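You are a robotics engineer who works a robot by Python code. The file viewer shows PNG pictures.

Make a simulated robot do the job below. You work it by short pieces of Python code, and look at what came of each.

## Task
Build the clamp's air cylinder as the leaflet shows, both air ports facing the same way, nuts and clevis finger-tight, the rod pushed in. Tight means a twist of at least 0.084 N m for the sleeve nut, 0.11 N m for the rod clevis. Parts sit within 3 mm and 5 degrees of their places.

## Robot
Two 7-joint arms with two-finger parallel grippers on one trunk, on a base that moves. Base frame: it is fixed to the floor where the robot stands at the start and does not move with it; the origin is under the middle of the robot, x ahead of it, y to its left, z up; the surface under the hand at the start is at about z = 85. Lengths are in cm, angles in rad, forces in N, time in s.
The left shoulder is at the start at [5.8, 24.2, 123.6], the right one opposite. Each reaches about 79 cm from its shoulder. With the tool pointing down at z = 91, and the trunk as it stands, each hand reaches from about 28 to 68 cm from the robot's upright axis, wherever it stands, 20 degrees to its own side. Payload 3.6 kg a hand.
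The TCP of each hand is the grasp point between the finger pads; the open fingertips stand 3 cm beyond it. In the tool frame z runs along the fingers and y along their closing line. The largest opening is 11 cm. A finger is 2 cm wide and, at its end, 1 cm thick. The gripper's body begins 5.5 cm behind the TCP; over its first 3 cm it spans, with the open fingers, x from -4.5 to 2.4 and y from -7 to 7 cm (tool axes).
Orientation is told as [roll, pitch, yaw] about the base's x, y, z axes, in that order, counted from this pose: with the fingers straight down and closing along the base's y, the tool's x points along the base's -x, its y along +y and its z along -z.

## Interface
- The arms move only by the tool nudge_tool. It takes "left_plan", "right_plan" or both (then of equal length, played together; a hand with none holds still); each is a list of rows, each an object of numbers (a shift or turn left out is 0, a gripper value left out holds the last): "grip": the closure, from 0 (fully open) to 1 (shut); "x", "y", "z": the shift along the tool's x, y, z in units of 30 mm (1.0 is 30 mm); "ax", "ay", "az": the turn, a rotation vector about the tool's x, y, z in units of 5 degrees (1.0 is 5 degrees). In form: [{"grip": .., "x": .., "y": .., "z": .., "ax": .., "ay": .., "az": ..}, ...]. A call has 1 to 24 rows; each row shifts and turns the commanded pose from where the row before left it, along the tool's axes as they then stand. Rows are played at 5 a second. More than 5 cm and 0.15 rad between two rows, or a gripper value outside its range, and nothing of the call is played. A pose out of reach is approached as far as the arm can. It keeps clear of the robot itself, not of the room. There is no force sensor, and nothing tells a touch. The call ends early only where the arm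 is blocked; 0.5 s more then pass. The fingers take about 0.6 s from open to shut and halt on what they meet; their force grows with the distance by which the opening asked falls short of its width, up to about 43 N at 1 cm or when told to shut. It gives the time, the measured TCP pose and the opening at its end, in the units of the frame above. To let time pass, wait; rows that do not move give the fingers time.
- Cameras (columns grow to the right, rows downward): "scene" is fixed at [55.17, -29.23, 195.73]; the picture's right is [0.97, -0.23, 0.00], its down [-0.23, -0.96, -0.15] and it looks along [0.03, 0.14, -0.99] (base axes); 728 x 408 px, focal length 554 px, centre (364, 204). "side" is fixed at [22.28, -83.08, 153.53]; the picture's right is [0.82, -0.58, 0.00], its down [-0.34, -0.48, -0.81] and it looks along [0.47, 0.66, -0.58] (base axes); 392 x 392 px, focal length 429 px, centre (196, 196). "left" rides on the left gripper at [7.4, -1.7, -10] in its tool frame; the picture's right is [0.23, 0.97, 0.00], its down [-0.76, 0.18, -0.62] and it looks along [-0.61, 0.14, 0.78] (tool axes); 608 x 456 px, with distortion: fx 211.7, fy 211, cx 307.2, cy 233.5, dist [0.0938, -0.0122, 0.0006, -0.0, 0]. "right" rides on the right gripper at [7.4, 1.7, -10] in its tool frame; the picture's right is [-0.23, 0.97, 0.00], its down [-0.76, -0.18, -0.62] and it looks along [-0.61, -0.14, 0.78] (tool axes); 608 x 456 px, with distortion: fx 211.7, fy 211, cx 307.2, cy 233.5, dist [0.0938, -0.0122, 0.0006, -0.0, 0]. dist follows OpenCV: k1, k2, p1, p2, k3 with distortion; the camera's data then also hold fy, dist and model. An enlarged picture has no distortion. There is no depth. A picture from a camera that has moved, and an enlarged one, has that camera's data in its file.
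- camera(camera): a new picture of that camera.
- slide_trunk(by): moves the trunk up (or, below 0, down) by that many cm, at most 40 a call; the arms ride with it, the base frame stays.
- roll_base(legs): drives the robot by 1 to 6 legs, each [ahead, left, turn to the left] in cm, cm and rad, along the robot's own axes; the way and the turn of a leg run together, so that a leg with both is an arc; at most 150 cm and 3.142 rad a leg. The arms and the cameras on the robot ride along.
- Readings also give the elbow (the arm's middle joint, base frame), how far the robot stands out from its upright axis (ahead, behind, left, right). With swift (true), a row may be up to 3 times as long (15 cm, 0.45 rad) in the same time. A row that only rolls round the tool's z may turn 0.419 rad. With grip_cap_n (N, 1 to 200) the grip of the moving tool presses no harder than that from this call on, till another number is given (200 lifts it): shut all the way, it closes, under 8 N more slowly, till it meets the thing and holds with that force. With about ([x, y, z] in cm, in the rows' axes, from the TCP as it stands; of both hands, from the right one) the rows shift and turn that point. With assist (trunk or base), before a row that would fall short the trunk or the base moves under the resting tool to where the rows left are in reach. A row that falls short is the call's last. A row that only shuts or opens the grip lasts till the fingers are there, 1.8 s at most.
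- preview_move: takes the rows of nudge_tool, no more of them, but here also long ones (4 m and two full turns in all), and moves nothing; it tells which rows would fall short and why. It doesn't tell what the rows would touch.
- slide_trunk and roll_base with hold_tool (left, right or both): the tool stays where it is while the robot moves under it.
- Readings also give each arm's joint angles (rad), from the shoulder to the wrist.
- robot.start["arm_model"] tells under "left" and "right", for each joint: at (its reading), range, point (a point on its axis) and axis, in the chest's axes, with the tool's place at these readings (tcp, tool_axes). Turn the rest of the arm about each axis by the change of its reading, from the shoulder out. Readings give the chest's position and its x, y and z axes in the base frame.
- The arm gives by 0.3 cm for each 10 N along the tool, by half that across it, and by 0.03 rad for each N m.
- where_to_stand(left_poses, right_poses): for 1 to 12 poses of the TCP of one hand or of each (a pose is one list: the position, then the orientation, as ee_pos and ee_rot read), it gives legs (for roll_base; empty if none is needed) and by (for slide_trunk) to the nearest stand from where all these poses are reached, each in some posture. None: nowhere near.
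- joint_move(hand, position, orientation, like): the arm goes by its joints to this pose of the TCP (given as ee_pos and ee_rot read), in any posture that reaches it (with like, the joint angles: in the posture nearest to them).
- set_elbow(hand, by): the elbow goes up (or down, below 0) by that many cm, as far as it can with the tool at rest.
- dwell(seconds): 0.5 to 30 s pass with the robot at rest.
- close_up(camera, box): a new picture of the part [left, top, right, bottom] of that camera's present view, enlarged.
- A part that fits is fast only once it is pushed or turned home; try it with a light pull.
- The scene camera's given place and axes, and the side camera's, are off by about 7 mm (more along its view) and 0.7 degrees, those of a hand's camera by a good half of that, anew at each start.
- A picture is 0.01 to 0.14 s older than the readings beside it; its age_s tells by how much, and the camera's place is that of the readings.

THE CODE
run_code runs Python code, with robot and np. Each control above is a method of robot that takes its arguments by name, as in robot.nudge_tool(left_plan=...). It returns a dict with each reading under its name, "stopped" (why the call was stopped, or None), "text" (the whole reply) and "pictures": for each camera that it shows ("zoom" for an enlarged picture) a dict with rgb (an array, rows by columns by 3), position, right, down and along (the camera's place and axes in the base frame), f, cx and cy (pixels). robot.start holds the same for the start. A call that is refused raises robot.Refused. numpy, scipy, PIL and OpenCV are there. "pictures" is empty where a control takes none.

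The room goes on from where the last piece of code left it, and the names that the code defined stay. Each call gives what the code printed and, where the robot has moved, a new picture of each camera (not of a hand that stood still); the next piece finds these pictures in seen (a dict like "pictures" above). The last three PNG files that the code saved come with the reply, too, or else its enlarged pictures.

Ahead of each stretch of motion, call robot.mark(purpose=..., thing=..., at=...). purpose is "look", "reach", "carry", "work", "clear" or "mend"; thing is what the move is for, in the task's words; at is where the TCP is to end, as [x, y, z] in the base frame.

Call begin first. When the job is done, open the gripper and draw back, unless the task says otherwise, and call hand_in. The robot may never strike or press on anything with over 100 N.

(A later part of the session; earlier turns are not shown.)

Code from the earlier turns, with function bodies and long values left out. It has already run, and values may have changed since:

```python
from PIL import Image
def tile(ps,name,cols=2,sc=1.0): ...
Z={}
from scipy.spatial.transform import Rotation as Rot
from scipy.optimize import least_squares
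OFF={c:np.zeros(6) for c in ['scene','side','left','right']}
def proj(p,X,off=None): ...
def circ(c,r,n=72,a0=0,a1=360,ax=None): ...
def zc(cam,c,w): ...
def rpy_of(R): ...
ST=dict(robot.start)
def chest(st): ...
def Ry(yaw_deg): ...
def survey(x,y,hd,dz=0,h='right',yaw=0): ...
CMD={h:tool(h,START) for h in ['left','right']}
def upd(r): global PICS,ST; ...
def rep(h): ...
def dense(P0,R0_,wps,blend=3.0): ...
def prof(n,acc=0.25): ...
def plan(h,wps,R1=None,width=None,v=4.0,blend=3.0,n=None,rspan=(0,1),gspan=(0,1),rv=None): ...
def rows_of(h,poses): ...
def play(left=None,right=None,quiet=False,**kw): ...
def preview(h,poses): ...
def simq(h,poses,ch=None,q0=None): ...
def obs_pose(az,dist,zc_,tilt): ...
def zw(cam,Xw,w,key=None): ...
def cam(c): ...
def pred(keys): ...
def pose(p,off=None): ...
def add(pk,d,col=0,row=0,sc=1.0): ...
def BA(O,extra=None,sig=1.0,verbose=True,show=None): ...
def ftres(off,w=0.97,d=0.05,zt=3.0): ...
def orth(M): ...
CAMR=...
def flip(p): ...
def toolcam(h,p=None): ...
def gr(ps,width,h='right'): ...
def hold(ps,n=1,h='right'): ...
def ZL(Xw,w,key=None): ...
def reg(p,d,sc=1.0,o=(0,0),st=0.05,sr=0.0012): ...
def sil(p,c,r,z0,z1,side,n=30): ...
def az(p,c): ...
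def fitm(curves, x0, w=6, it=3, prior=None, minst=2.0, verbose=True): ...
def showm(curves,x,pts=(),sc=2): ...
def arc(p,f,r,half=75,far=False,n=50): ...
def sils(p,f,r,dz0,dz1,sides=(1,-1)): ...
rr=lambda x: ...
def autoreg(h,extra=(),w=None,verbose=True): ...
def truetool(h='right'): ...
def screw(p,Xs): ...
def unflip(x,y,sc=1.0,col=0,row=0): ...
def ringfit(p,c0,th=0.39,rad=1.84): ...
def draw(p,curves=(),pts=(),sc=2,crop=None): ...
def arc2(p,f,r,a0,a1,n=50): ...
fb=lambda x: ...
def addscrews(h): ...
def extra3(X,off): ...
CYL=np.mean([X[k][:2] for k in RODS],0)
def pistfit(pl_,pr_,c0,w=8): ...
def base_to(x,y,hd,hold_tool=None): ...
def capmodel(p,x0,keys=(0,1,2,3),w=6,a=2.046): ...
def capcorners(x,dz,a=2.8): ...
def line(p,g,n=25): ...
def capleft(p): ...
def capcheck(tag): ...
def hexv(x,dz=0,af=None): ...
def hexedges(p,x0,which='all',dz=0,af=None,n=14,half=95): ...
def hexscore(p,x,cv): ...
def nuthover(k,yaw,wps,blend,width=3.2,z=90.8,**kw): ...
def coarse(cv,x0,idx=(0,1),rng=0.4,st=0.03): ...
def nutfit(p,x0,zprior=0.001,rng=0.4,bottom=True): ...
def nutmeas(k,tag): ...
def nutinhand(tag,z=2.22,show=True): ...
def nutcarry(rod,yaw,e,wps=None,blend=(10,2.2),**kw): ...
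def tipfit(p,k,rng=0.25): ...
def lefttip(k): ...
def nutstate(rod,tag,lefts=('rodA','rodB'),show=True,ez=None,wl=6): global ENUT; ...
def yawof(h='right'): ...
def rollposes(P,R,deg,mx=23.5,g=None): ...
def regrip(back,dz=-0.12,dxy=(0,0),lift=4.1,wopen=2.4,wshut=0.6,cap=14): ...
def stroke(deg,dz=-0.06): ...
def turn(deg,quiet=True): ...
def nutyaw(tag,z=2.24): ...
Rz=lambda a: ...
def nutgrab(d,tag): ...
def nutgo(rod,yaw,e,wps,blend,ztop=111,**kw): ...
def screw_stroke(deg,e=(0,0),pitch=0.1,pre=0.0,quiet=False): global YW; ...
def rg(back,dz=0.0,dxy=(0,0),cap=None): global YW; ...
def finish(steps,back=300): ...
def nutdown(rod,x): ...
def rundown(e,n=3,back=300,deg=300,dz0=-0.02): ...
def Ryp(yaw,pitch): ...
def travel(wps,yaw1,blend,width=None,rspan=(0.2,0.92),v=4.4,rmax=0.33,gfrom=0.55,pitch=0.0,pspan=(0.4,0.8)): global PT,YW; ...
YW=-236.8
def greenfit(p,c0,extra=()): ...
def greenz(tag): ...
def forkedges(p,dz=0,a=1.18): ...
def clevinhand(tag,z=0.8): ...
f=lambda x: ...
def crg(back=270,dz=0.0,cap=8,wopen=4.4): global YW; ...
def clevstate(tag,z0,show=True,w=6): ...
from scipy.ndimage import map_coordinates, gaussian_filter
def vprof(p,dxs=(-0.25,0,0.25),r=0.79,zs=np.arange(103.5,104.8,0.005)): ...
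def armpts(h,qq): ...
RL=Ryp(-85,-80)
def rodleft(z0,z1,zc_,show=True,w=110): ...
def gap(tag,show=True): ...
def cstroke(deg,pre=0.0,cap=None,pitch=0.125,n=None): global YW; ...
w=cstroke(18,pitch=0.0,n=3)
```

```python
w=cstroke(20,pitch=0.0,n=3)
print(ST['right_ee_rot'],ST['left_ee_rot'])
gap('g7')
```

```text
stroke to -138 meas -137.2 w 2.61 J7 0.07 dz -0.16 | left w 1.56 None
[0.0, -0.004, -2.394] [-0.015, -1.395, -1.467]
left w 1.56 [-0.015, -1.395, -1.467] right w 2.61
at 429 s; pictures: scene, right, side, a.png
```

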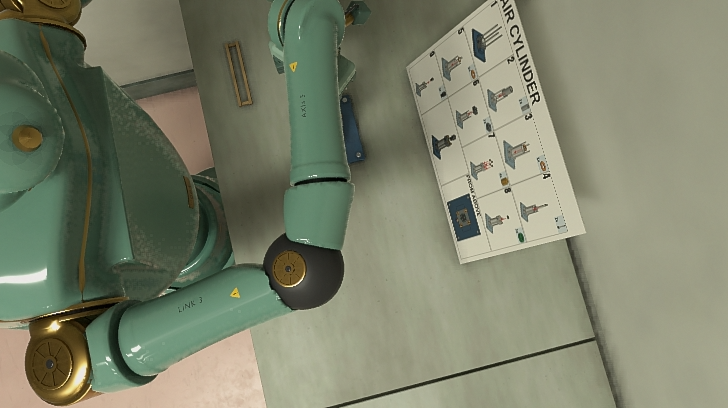

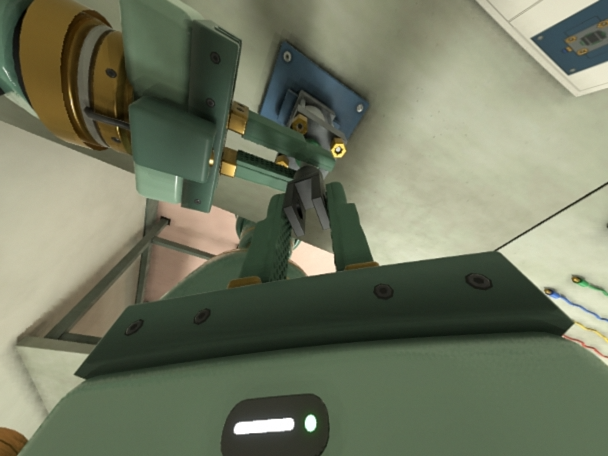

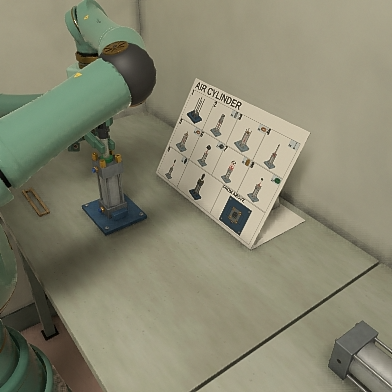

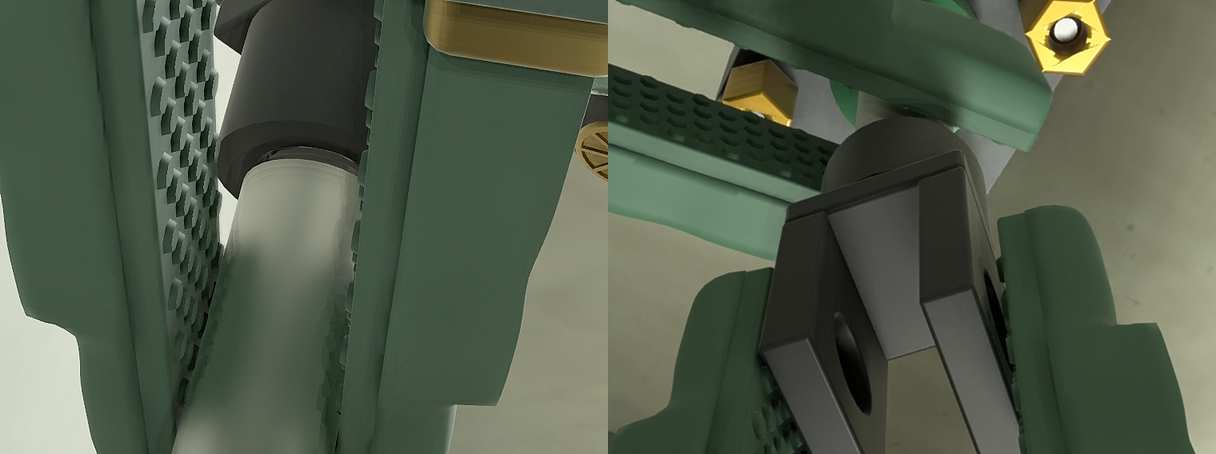

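```python
tags=['g0','g1','g2','g3','g4','g5','g6','g7']; yws=[-55,-90,-294,-294,-91.5,-99.5,-117.5,-137.5]; turn_=[0,35,239,509,569,577,594,614]
ims=[];profs=[]
for t,yw in zip(tags,yws):
    p=Z['l'+t]; g=gaussian_filter(p['rgb'].astype(float).mean(2),0.7)[::-1,::-1]
    # rod shoulder edge (dark -> bright going down) and clevis edges along slanted lines
    out=[]
    for x0 in (300,310,320):
        ys=np.arange(85,200,0.1); xs=x0-(ys-150)*0.2
        v=np.mean([map_coordinates(g,[ys+0.18*dx,xs+dx],order=3) for dx in range(-6,7,2)],0); dv=np.gradient(v,ys)
        i=np.argmax(dv); out.append((ys[i],v,dv,ys))
    profs.append(out)
    C_,Rc=pose({**Z['r'+t],'stop':-1},{**OFF,'right':np.zeros(6)}); Rr=Rc@CAMR['right'].T
    Cl,Rl_=pose({**p,'stop':-1},{**OFF,'left':np.zeros(6)}); Rl_=Rl_@CAMR['left'].T
    print(t,yw,'yaw-cmd %.2f'%((np.degrees(rpy_of(Rr)[2])-yw+180)%360-180),'left dev',np.degrees(Rot.from_matrix(Rl_@RL.T).as_rotvec()).round(2),[round(o[0],1) for o in out])
    y0=out[1][0]
    im=Image.fromarray(p['rgb'][::-1,::-1].copy()).transform((450,300),Image.AFFINE,(1/3,0,215,0,1/3,y0-60),Image.BICUBIC)
    ims.append(Image.fromarray((255*np.clip(np.array(im)/160.,0,1)**0.6).astype(np.uint8)))
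tile(ims,'a.png',4,0.9)
```

```text
g0 -55 yaw-cmd 0.25 left dev [-0.25  0.26  0.38] [np.float64(145.0), np.float64(145.5), np.float64(146.9)]
g1 -90 yaw-cmd -0.16 left dev [-0.25  0.23  0.44] [np.float64(153.8), np.float64(154.3), np.float64(155.6)]
g2 -294 yaw-cmd -0.03 left dev [-0.33  0.4   0.53] [np.float64(150.6), np.float64(152.2), np.float64(154.3)]
g3 -294 yaw-cmd -0.02 left dev [-0.    0.13  0.05] [np.float64(159.9), np.float64(160.4), np.float64(161.5)]
g4 -91.5 yaw-cmd 0.29 left dev [-0.01  0.16  0.04] [np.float64(165.2), np.float64(165.7), np.float64(166.9)]
g5 -99.5 yaw-cmd -0.00 left dev [0.08 0.09 0.1 ] [np.float64(156.5), np.float64(157.4), np.float64(159.1)]
g6 -117.5 yaw-cmd 0.22 left dev [0.1  0.18 0.13] [np.float64(156.9), np.float64(157.9), np.float64(159.7)]
g7 -137.5 yaw-cmd 0.23 left dev [0.1  0.16 0.06] [np.float64(158.5), np.float64(159.6), np.float64(161.3)]
at 429 s; pictures: a.png
```

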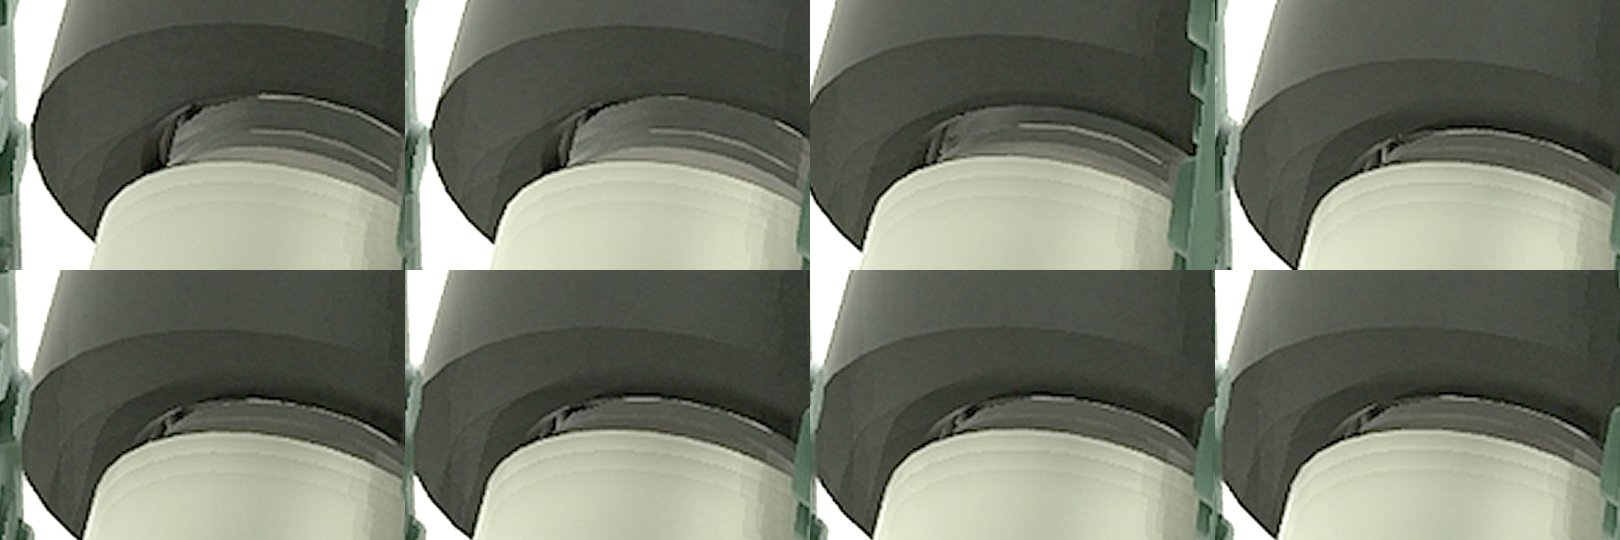

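```python
P,R=CMD['left']
play(left=[(P,R,1.0)],grip_cap_n=200,quiet=True); print('left w',ST['left_gripper_width'])
w=cstroke(15,cap=7,pitch=0.0,n=3)
print(ST['right_ee_rot'],ST['left_ee_rot'])
gap('g8')
```

```text
left w 1.51
stroke to -152 meas -152.0 w 2.54 J7 0.33 dz -0.17 | left w 1.51 None
[-0.005, -0.004, -2.653] [-0.014, -1.395, -1.469]
left w 1.51 [-0.014, -1.395, -1.469] right w 2.54
at 430 s; pictures: scene, right, side, a.png
```

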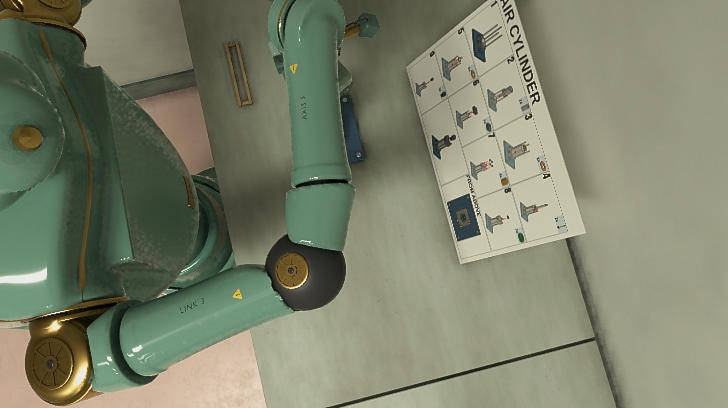

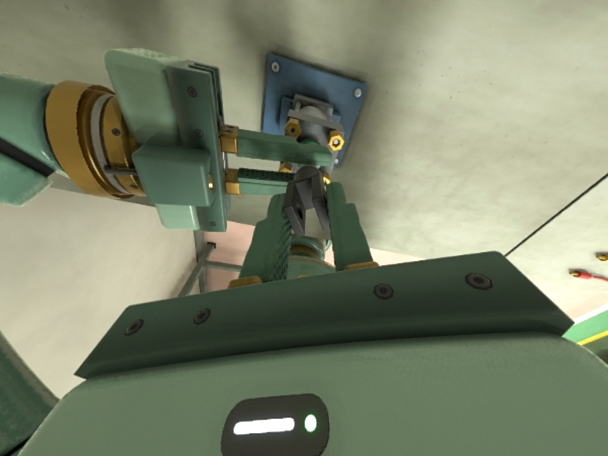

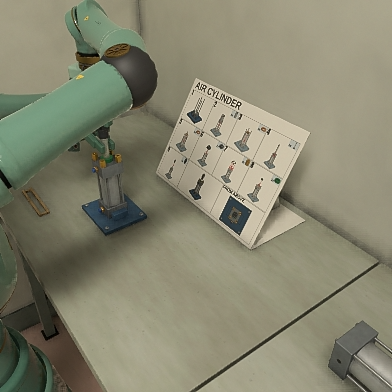

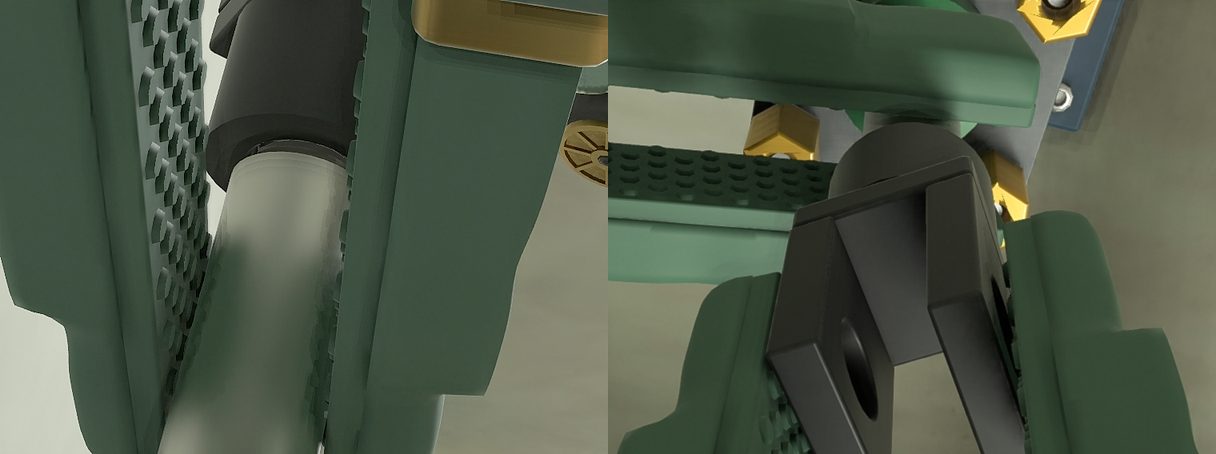

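```python
BOX=[(275,68),(358,93),(570,195),(590,275),(560,18),(200,250),(30,260),(470,120),(530,232),(420,30)]
def shots():
    cam('right'); out=[]
    for c in BOX:
        z=zc('right',c,101); out.append(z)
    return out,dict(PICS['right'])
S0,F0=shots(); st0=dict(ST)
tile(S0,'a.png',5,0.5)
print({k:(np.round(v,4).tolist() if k!='rgb' else None) for k,v in S0[0].items() if k in ('f','cx','cy','position','right','down','along')})
```

```text
{'position': [63.24, 4.51, 123.74], 'right': [0.2559, -0.9667, -0.001], 'down': [-0.7547, -0.2004, 0.6247], 'along': [-0.6041, -0.159, -0.7809], 'f': 1324.4, 'cx': 496.8, 'cy': 1209.7}
at 430 s; pictures: a.png
```

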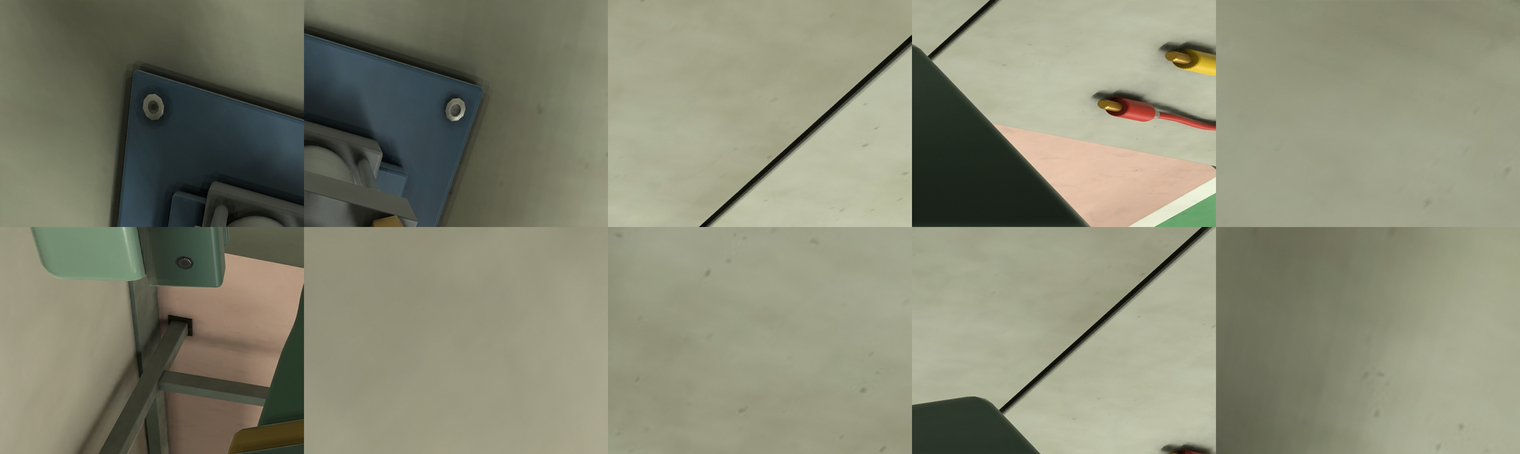

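```python
robot.mark(purpose='clear',thing='piston rod',at=list(map(float,CMD['left'][0])))
P,R=CMD['left']; Pr,Rr=CMD['right']
play(left=[(P,R,None),(P,R,1-5.5/11)],right=[(Pr,Rr,None),(Pr,Rr,None)],grip_cap_n=10)
S1,F1=shots()
import cv2
FE=[(0,(306,213),86.2),(1,(302,220),86.2),(3,(395,208),85.7),(3,(535,117),85.7),(5,(360,195),0),(5,(320,305),15),(7,(200,90),85.03),(7,(510,325),85.03),(7,(270,365),85.03),(9,(320,300),85.03)]
def match(a,b,c,hw=30,sr=45):
    A=cv2.GaussianBlur(a['rgb'].astype(np.float32).mean(2),(0,0),1.2); B=cv2.GaussianBlur(b['rgb'].astype(np.float32).mean(2),(0,0),1.2)
    x,y=c; T=A[y-hw:y+hw+1,x-hw:x+hw+1]; x0=max(0,x-hw-sr); y0=max(0,y-hw-sr); S=B[y0:y+hw+sr+1,x0:x+hw+sr+1]
    M=cv2.matchTemplate(S,T,cv2.TM_CCOEFF_NORMED); j,i=np.unravel_index(M.argmax(),M.shape)
    if not(0<i<M.shape[1]-1 and 0<j<M.shape[0]-1): return None,0
    sub=lambda m0,m1,m2:0.5*(m0-m2)/(m0-2*m1+m2)
    return np.array([x0+hw+i+sub(*M[j,i-1:i+2]),y0+hw+j+sub(*M[j-1:j+2,i])]),M.max()
def relpose(S0,S1):
    C0_=np.array(S0[0]['position']); Rc=np.array([S0[0]['right'],S0[0]['down'],S0[0]['along']]).T; obs=[]
    for k,c,z in FE:
        a,b=S0[k],S1[k]; uv,q_=match(a,b,c)
        if uv is None or q_<0.6: continue
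        d=Rc@[(c[0]-a['cx'])/a['f'],(c[1]-a['cy'])/a['f'],1]; Xw=C0_+d*(z-C0_[2])/d[2]
        obs.append((Xw,(uv-[b['cx'],b['cy']])/b['f'],b['f'])); print(k,c,(uv-c).round(2),round(float(q_),2))
    def res(x):
        Rn=Rot.from_rotvec(x[3:]).as_matrix()@Rc; o=[]
        for Xw,n_,f_ in obs:
            v=Rn.T@(Xw-C0_-x[:3]); o+=list((v[:2]/v[2]-n_)*f_)
        return np.array(o)
    S=least_squares(res,np.zeros(6),loss='soft_l1'); sdv=np.sqrt(np.diag(np.linalg.inv(S.jac.T@S.jac)))*max(0.3,S.fun.std())
    print('shift',S.x[:3],'rot deg',np.degrees(S.x[3:]),'sd',np.degrees(sdv[3:]),'res',S.fun.round(1))
    return S.x
xr_=relpose(S0,S1); print('twist N m',abs(xr_[5])/0.03)
gap('g9')
```

```text
left t 431.7 pos [ 55.69   4.14 105.62] rpy [ -1.15 -79.81 -83.08] w 5.48 | meas-cmd [0.01 0.26 0.09] [0.17 0.22 0.79] 
    q [ 0.7   0.92 -0.83  2.    2.4  -0.82 -0.95] elb [32.63, 42.56, 107.15] stopped None
right t 431.7 pos [ 55.87   2.57 113.87] rpy [  -0.06   -0.17 -152.29] w 2.4 | meas-cmd [-0.09 -0.16 -0.09] [-0.03  0.18  0.21] 
    q [ 1.94 -0.03 -1.58  1.41 -1.94  1.95  0.33] elb [49.66, -25.57, 131.36] stopped None
0 (306, 213) [-5.58 -0.95] 0.99
1 (302, 220) [-4.93 -4.75] 1.0
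3 (395, 208) [  2.66 -13.07] 1.0
3 (535, 117) [  1.98 -14.19] 1.0
5 (360, 195) [1.85 3.04] 1.0
5 (320, 305) [2.61 2.97] 0.99
7 (200, 90) [-4.86 -8.59] 0.99
7 (510, 325) [ -3.27 -10.91] 0.99
7 (270, 365) [-3.07 -8.98] 0.99
9 (320, 300) [-6.86 -7.59] 0.99
shift [-0.029  0.004  0.077] rot deg [-0.218 -0.035 -0.337] sd [0.01  0.011 0.006] res [ 0.2  0.1 -0.1  0.1 -0.  -0.   0.1  0.  -0.2 -0.2 -0.1  0.  -0.1 -0.   0.   0.1  0.1 -0.1 -0.1 -0. ]
twist N m 0.19601634153490163
left w 5.48 [-0.02, -1.393, -1.45] right w 2.4
at 432 s; pictures: scene, left, side, a.png
```

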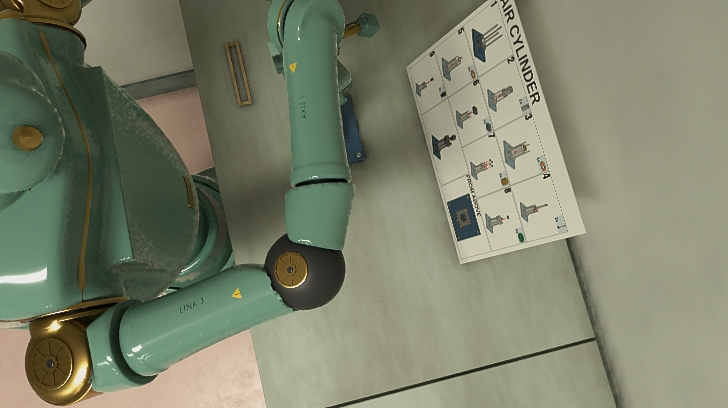

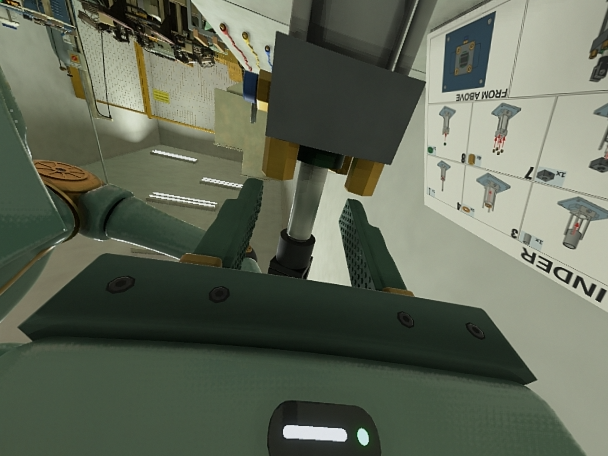

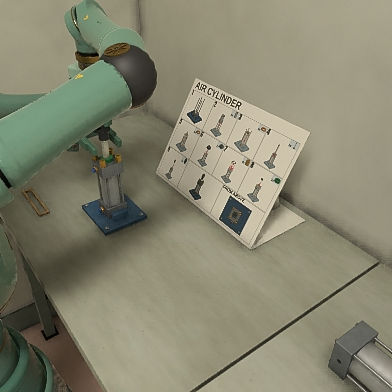

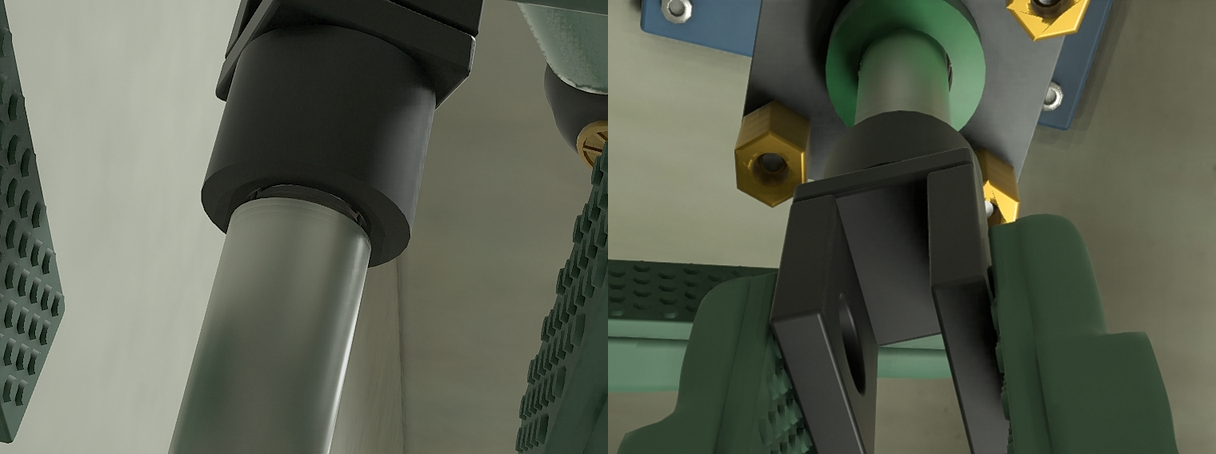

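```python
def clevz(z0,show=True,w=10):
    cam('left');cam('right');autoreg('right',verbose=False)
    cb=np.array([55.97,2.61,z0]); pl_=zw('left',cb,102); pr_=zw('right',cb,110)
    cv=sils(pl_,f,rr,0.1,1.4)+[arc(pl_,f,rr,half=65),arc(pr_,f,rr,half=65)]
    x=fitm(cv,[*cb,1.19],w=w,prior=[1,1,1,0.002]); P,R=truetool()
    print('tool',P,'tool-cmd',P-CMD['right'][0],'bottom',x[:3],'in tool',(x[:3]-P)@R,'yaw %.2f'%np.degrees(rpy_of(R)[2]))
    if show: tile(showm(cv,x),'a.png',2,0.6)
    return x
xc=clevz(107.0,w=18)
P,R=CMD['left']
for T in ([53,15,108],[52,16,109],[54,15,107.5]):
    pl=plan('left',[P-5*R[:,2],np.array(T,float)],None,n=8)
    print(T,simq('left',pl))
```

```text
fit [ 55.938   2.653 107.036   1.189] [(29, 0.47), (30, 1.49), (22, 0.56), (45, 0.5)]
tool [ 55.936   2.701 113.834] tool-cmd [-0.027 -0.029 -0.131] bottom [ 55.938   2.653 107.036] in tool [-0.007  0.034  6.798] yaw -152.36
[53, 15, 108] (array([ 0.48,  1.22, -0.57,  2.01,  2.83, -1.04, -1.16]), np.float64(0.0), np.float64(0.0), array([ 26.1,  47.7, 112.7]))
[52, 16, 109] (array([ 0.38,  1.25, -0.45,  2.04,  2.86, -1.07, -1.15]), np.float64(0.0), np.float64(0.0), array([ 24.8,  48.2, 113.4]))
[54, 15, 107.5] (array([ 0.51,  1.18, -0.59,  1.96,  2.82, -1.07, -1.15]), np.float64(0.0), np.float64(0.0), array([ 26.8,  47.2, 111.9]))
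at 432 s; pictures: a.png
```

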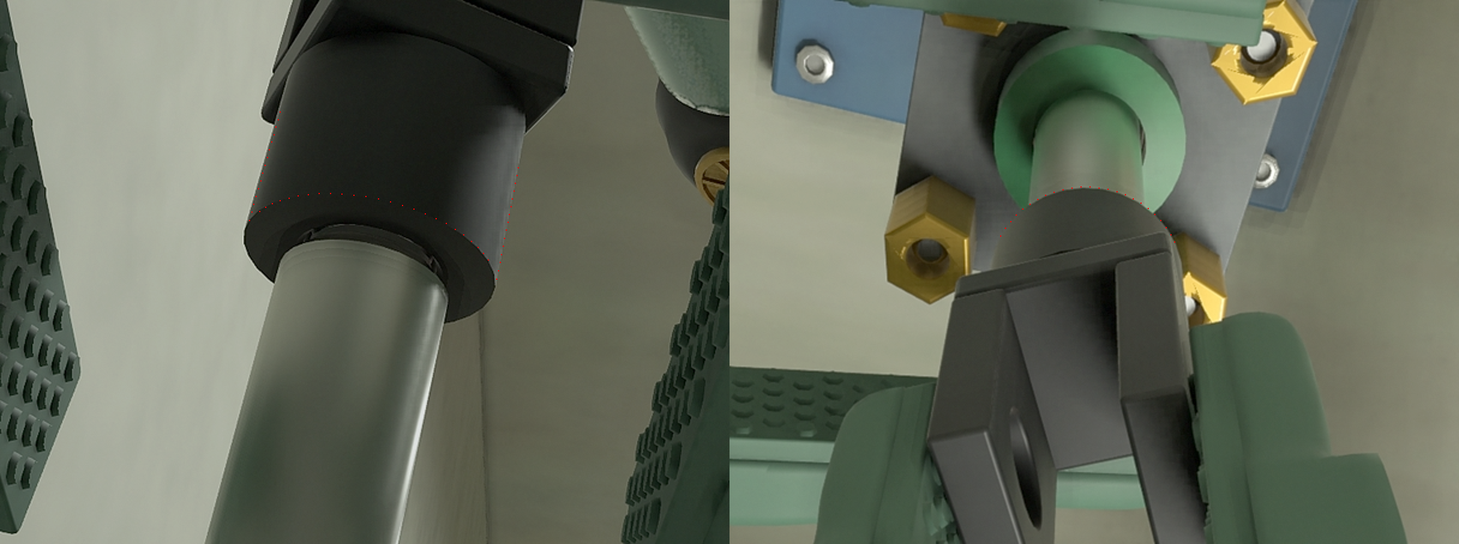

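```python
P,R=CMD['left']; TL=np.array([54.5,16.5,107.5]); RL2=Ryp(-85,-58)
pl=plan('left',[P-5*R[:,2],TL],RL2,n=9,rspan=(0.35,1))
print(simq('left',pl))
Pr,Rr=CMD['right']; dy=YW-(-269); print('turn',dy)
pr=[(Pr,Rr,None)]*2
ss=prof(7)
for s_ in ss:
    pr.append((Pr-[0,0,2.5*s_],Rr@Rot.from_euler('z',np.radians(dy*s_)).as_matrix(),None))
Re=pr[-1][1]
pr+=[(Pr-[0,0,2.85],Re,None),(Pr-[0,0,3.1],Re,None),(Pr-[0,0,3.3],Re,None)]
pl2=pl+[pl[-1]]*(len(pr)-len(pl))
pv=robot.preview_move(left_plan=rows_of('left',pl2),right_plan=rows_of('right',pr))['text']; print(pv[:200])
print([round(np.degrees(np.linalg.norm(Rot.from_matrix(a[1].T@b[1]).as_rotvec())),1) for a,b in zip(pr[:-1],pr[1:])])
```

```text
(array([ 0.85,  1.26, -0.8 ,  2.02,  2.5 , -1.18, -0.73]), np.float64(0.0), np.float64(0.0), array([ 28.7,  48. , 116.1]))
turn 116.5
every row is in reach
[np.float64(0.0), np.float64(6.3), np.float64(18.6), np.float64(22.2), np.float64(22.2), np.float64(22.2), np.float64(18.6), np.float64(6.3), np.float64(0.0), np.float64(0.0), np.float64(0.0)]
at 432 s; pictures: scene, side
```

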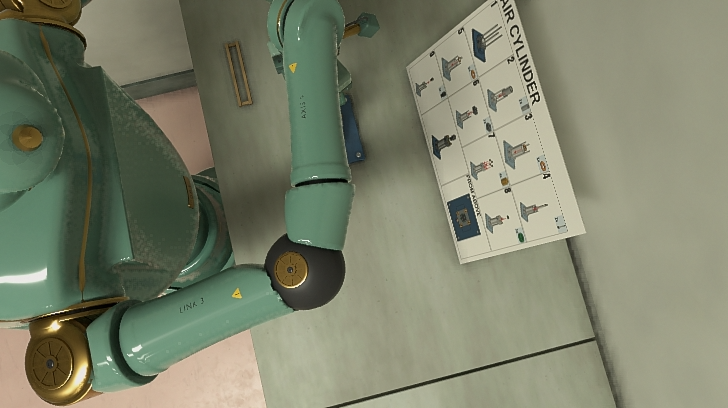

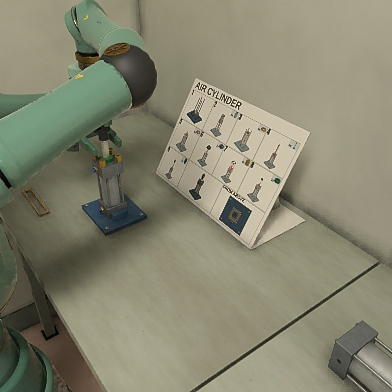

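```python
TL=np.array([55,15,107.5])
pl=plan('left',[P-5*R[:,2],TL],RL2,n=9,rspan=(0.35,1)); print(simq('left',pl))
robot.mark(purpose='work',thing='rod (push in)',at=list(map(float,pr[-1][0])))
play(left=pl,right=pr,swift=True,grip_cap_n=16); YW=-269
xc=clevstate('d0',104.06,w=10)
```

```text
(array([ 0.9 ,  1.21, -0.84,  2.03,  2.45, -1.16, -0.68]), np.float64(0.0), np.float64(0.0), array([ 29.8,  47.5, 115.6]))
left t 434.4 pos [ 55.02  15.32 107.56] rpy [ -0.06 -57.87 -84.51] w 5.48 | meas-cmd [0.02 0.32 0.06] [0.13 0.04 0.44] 
    q [ 0.88  1.23 -0.82  2.04  2.45 -1.16 -0.67] elb [29.72, 47.64, 115.7] stopped None
right t 434.4 pos [ 55.95   2.68 110.75] rpy [ 0.    0.   90.99] w 2.39 | meas-cmd [-0.01 -0.05  0.09] [ 0.    0.   -0.01] 
    q [ 1.74 -0.04 -1.42  1.44 -2.28  2.14  2.3 ] elb [50.48, -25.1, 125.36] stopped None
no features
fit [ 55.959   2.643 103.961   1.19 ] [(4, 2.78), (15, 1.81), (50, 0.42), (48, 0.17)]
tool [ 55.956   2.648 110.825] tool-cmd [-0.006 -0.082  0.161] shank-rod [-0.036  0.038] bottom z 103.961 in tool [0.001 0.014 6.864] yaw 91.01
at 434 s; pictures: scene, right, left, side, a.png
```

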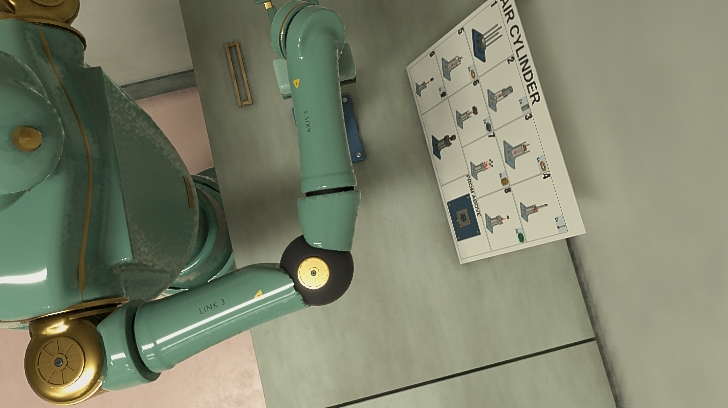

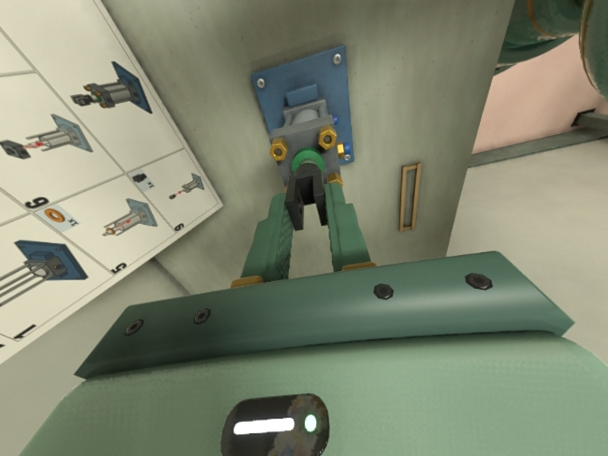

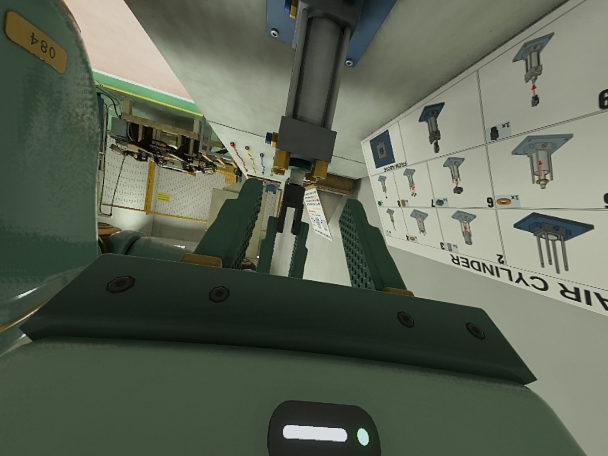

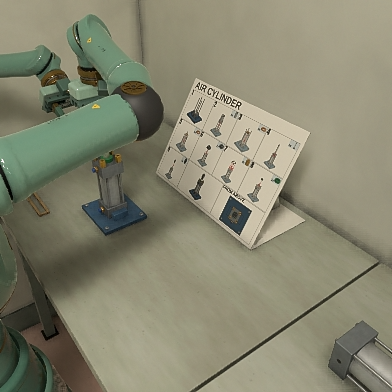

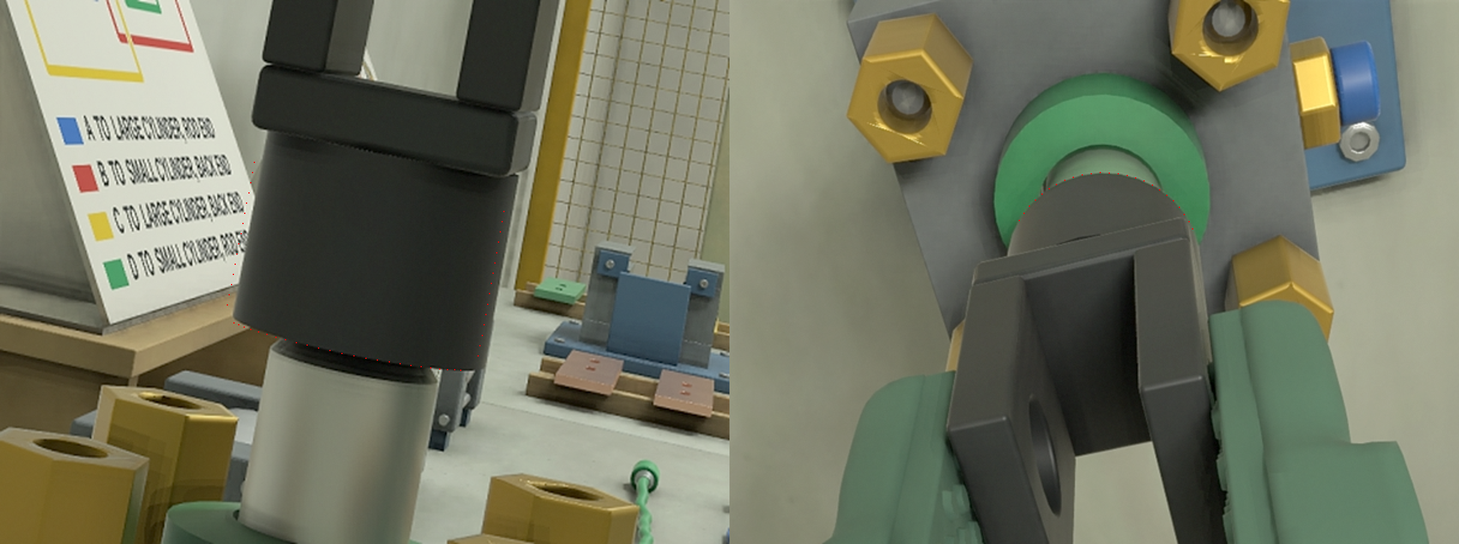

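```python
def shoulder(p,show=False):
    # green ring top rim (r=RG) as reference, then the rod's shoulder
    x=fitm([arc(p,f,RG,half=60)]+sils(p,f,RG,-0.6,-0.1),[55.95,2.57,102.05],w=14,prior=[1,.003,1])
    cv=[arc(p,f,0.79,half=55)]
    xs=fitm(cv+sils(p,f,0.79,-1.0,-0.2),[x[0],x[1],x[2]+1.85],w=12,prior=[1,.003,1])
    print('ring',x,'shoulder',xs,'diff %.3f'%(xs[2]-x[2])); return x,xs
cam('left'); pn=zw('left',[*CYL,103.2],70)
def marks(p,dz=0):
    im=Image.fromarray(p['rgb'].copy()); from PIL import ImageDraw; d=ImageDraw.Draw(im)
    for z,r,col in ((102.05,0.79,'red'),(103.9,0.79,'red'),(104.06,1.19,'yellow')):
        for u in proj(p,circ(np.array([55.97,2.61,z+dz]),r,40,az(p,np.array([55.97,2.61,z]))-85,az(p,np.array([55.97,2.61,z]))+85)): d.point(tuple(u),col)
    return im.rotate(180)
tile([marks(Z['lc9']),marks(pn)],'a.png',2,1.2)
```

```text
at 434 s; pictures: a.png
```

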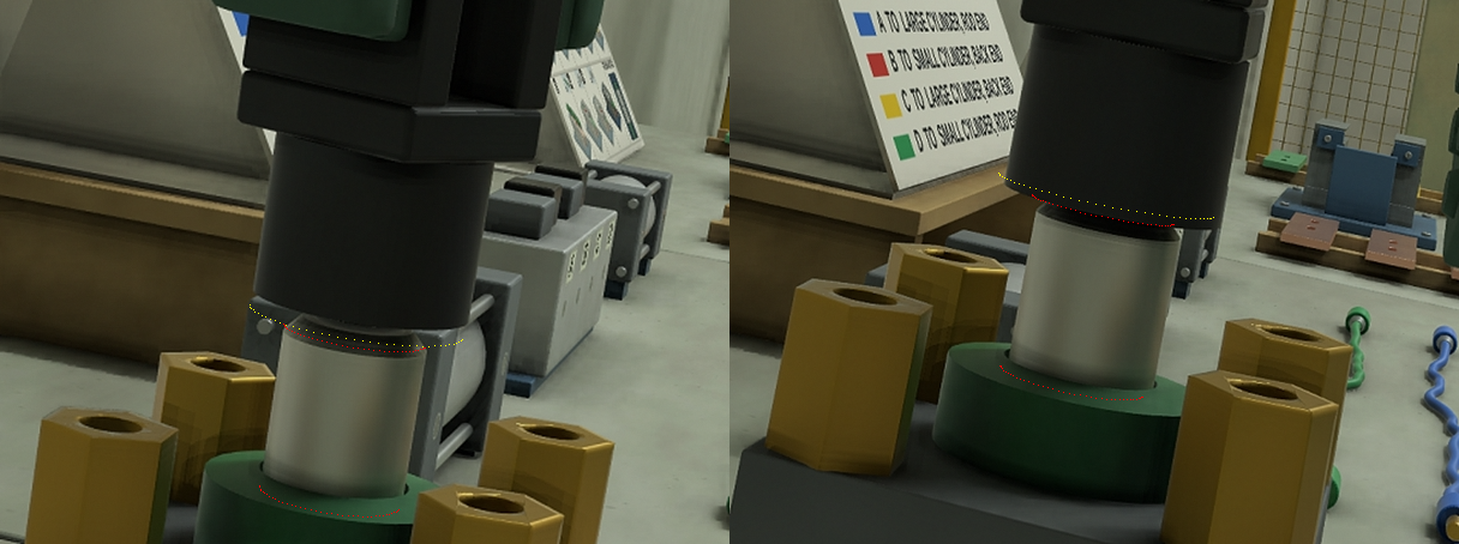

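```python
P,R=CMD['right']; T=P+[-2.5,-4,10.5]
ps=[(P+[0,0,0.15],R,1-5.0/11)]
ps=[(P,R,1-5.0/11)]+plan('right',[P+[0,0,5],T],None,n=7)
pv=robot.preview_move(right_plan=rows_of('right',ps))['text']; print(pv[:200])
robot.mark(purpose='clear',thing='rod clevis',at=list(map(float,T)))
if pv.startswith('every'): play(right=ps)
cam('left');cam('right');cam('scene');cam('side')
a=zw('left',[*CYL,104.5],130); b=zw('right',[*CYL,104],130); c=zw('left',[*CYL,101.5],65); d=zw('side',[*CYL,97],110)
tile([Image.fromarray(a['rgb']).rotate(180),b,Image.fromarray((255*(c['rgb']/255.)**0.6).astype(np.uint8)).rotate(180),d],'a.png',2)
```

```text
every row is in reach
right t 437.2 pos [ 53.44  -1.35 120.84] rpy [ 0.    0.11 91.1 ] w 4.97 | meas-cmd [-0.02 -0.08 -0.32] [-0.11 -0.    0.1 ] 
    q [ 1.94  0.07 -1.34  1.54 -2.15  2.3   2.25] elb [49.57, -28.84, 132.16] stopped None
at 437 s; pictures: scene, right, side, a.png
```

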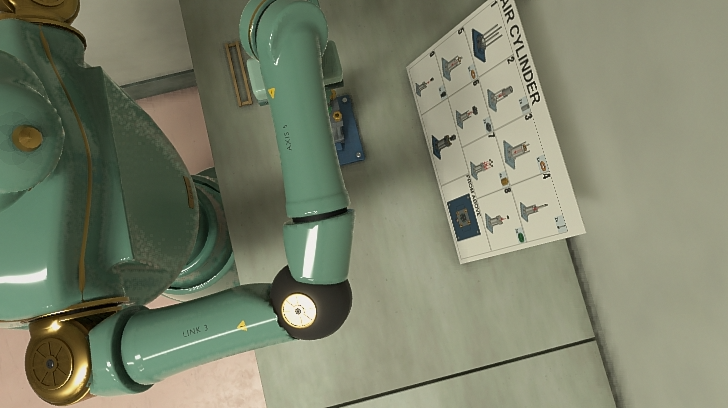

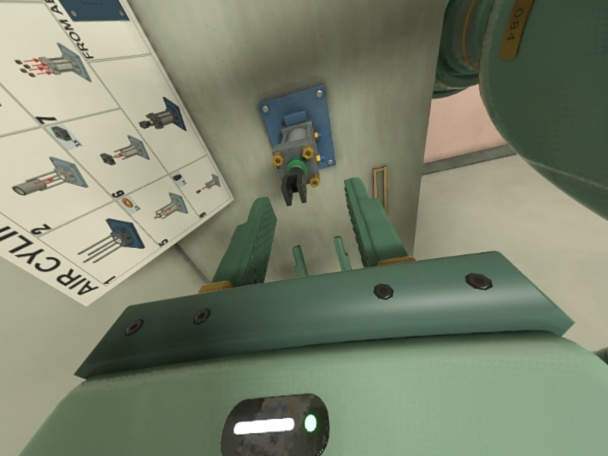

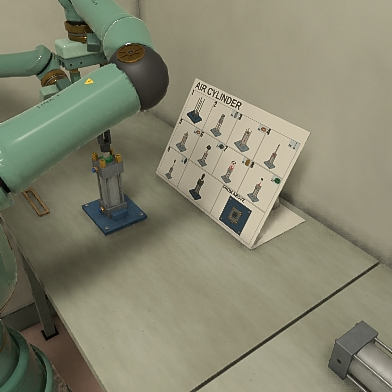

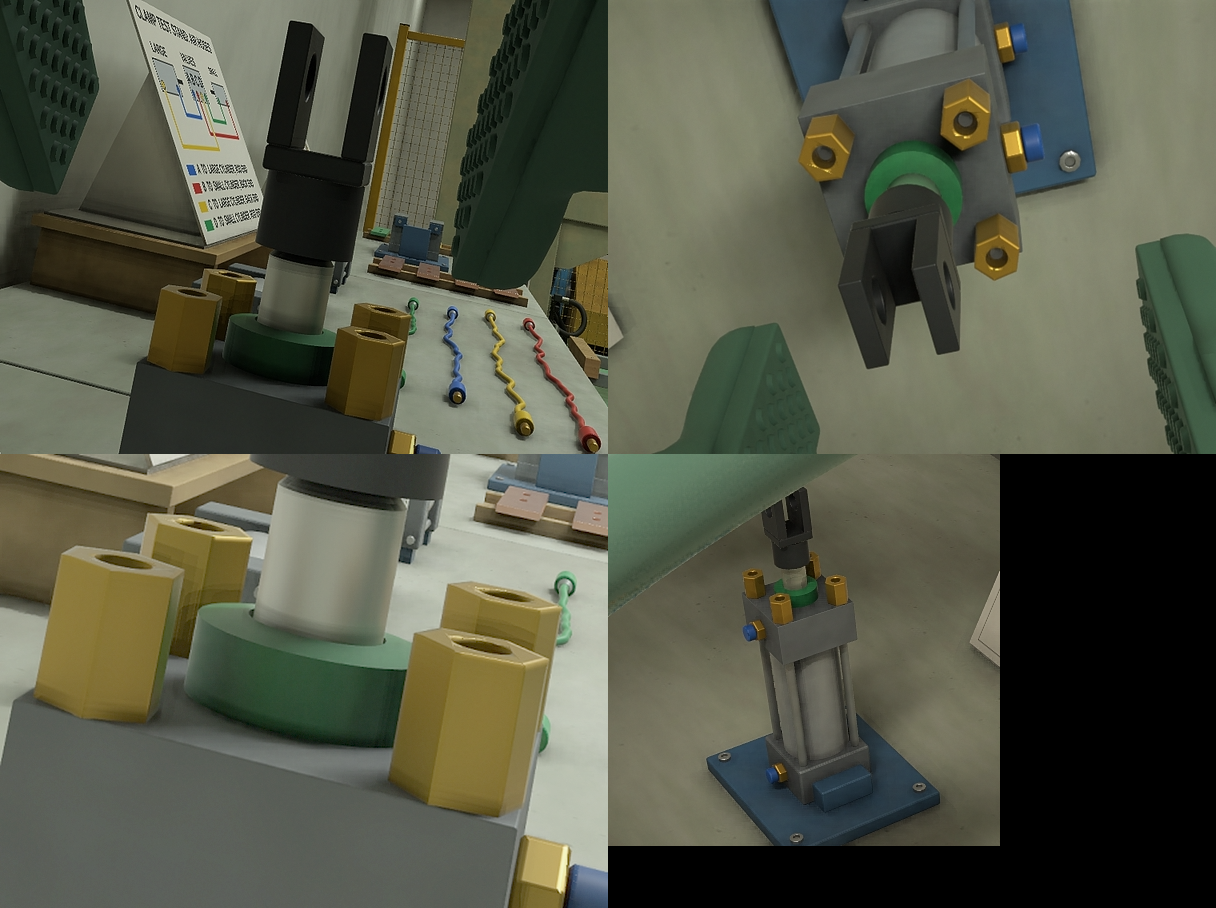

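```python
a=zc('scene',(463,216),70); b=zc('scene',(444,146),70); c=zw('side',[*CYL,97],125)
d=zw('left',[*CYL,103.2],70)
tile([Image.fromarray(a['rgb']),Image.fromarray(b['rgb']),c,marks(d)],'a.png',2)
print(ST['left_ee_pos'],ST['right_ee_pos'],ST['left_gripper_width'],ST['right_gripper_width'])
```

```text
[55.03, 15.35, 107.56] [53.44, -1.35, 120.84] 5.48 4.97
at 437 s; pictures: a.png
```

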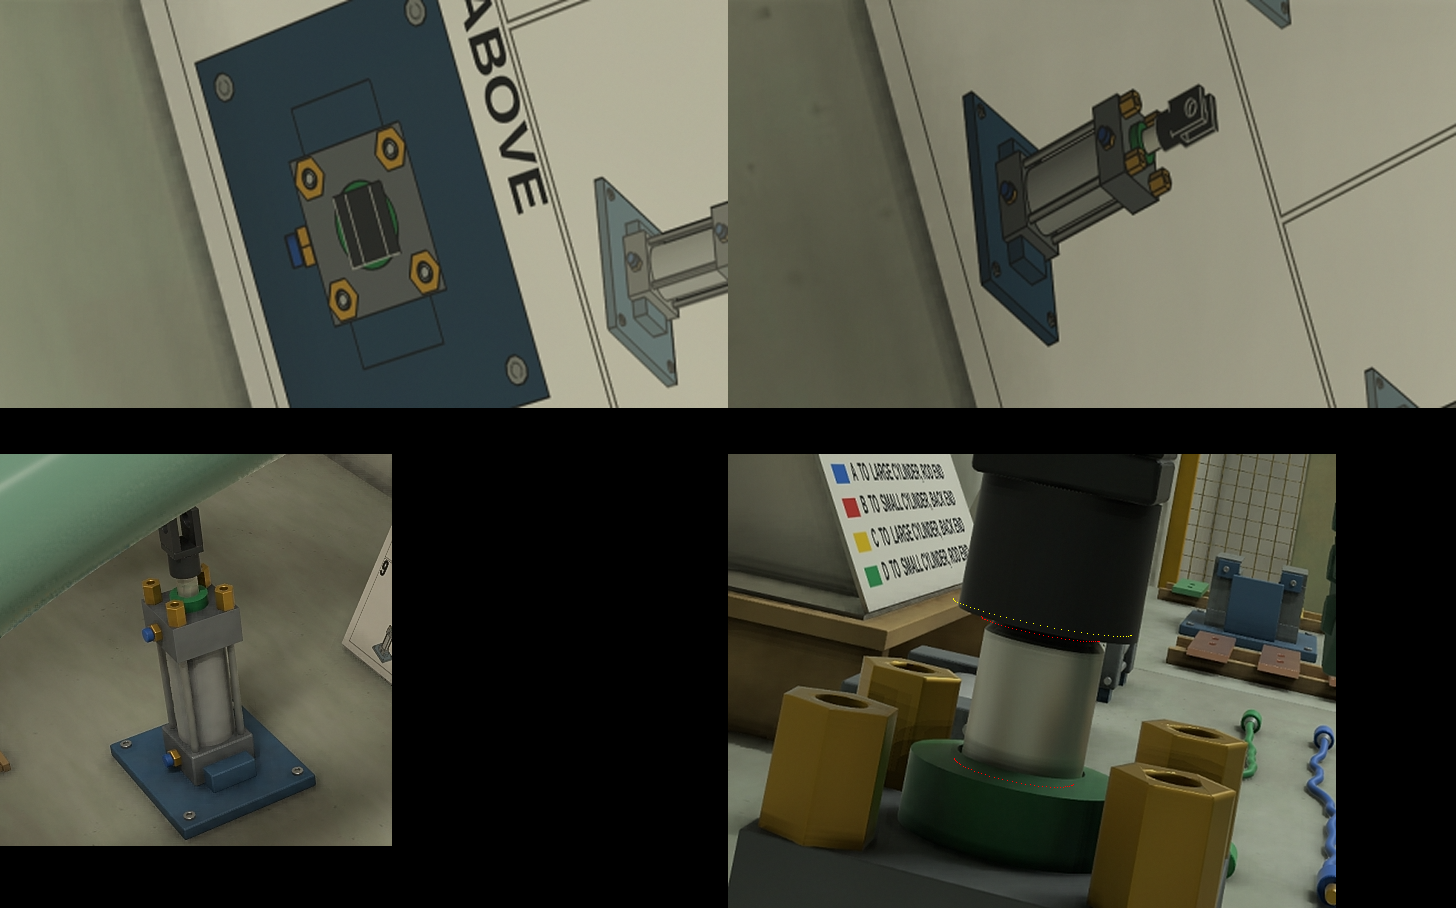

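Request:
hand_in()

```text
Handed in.
```

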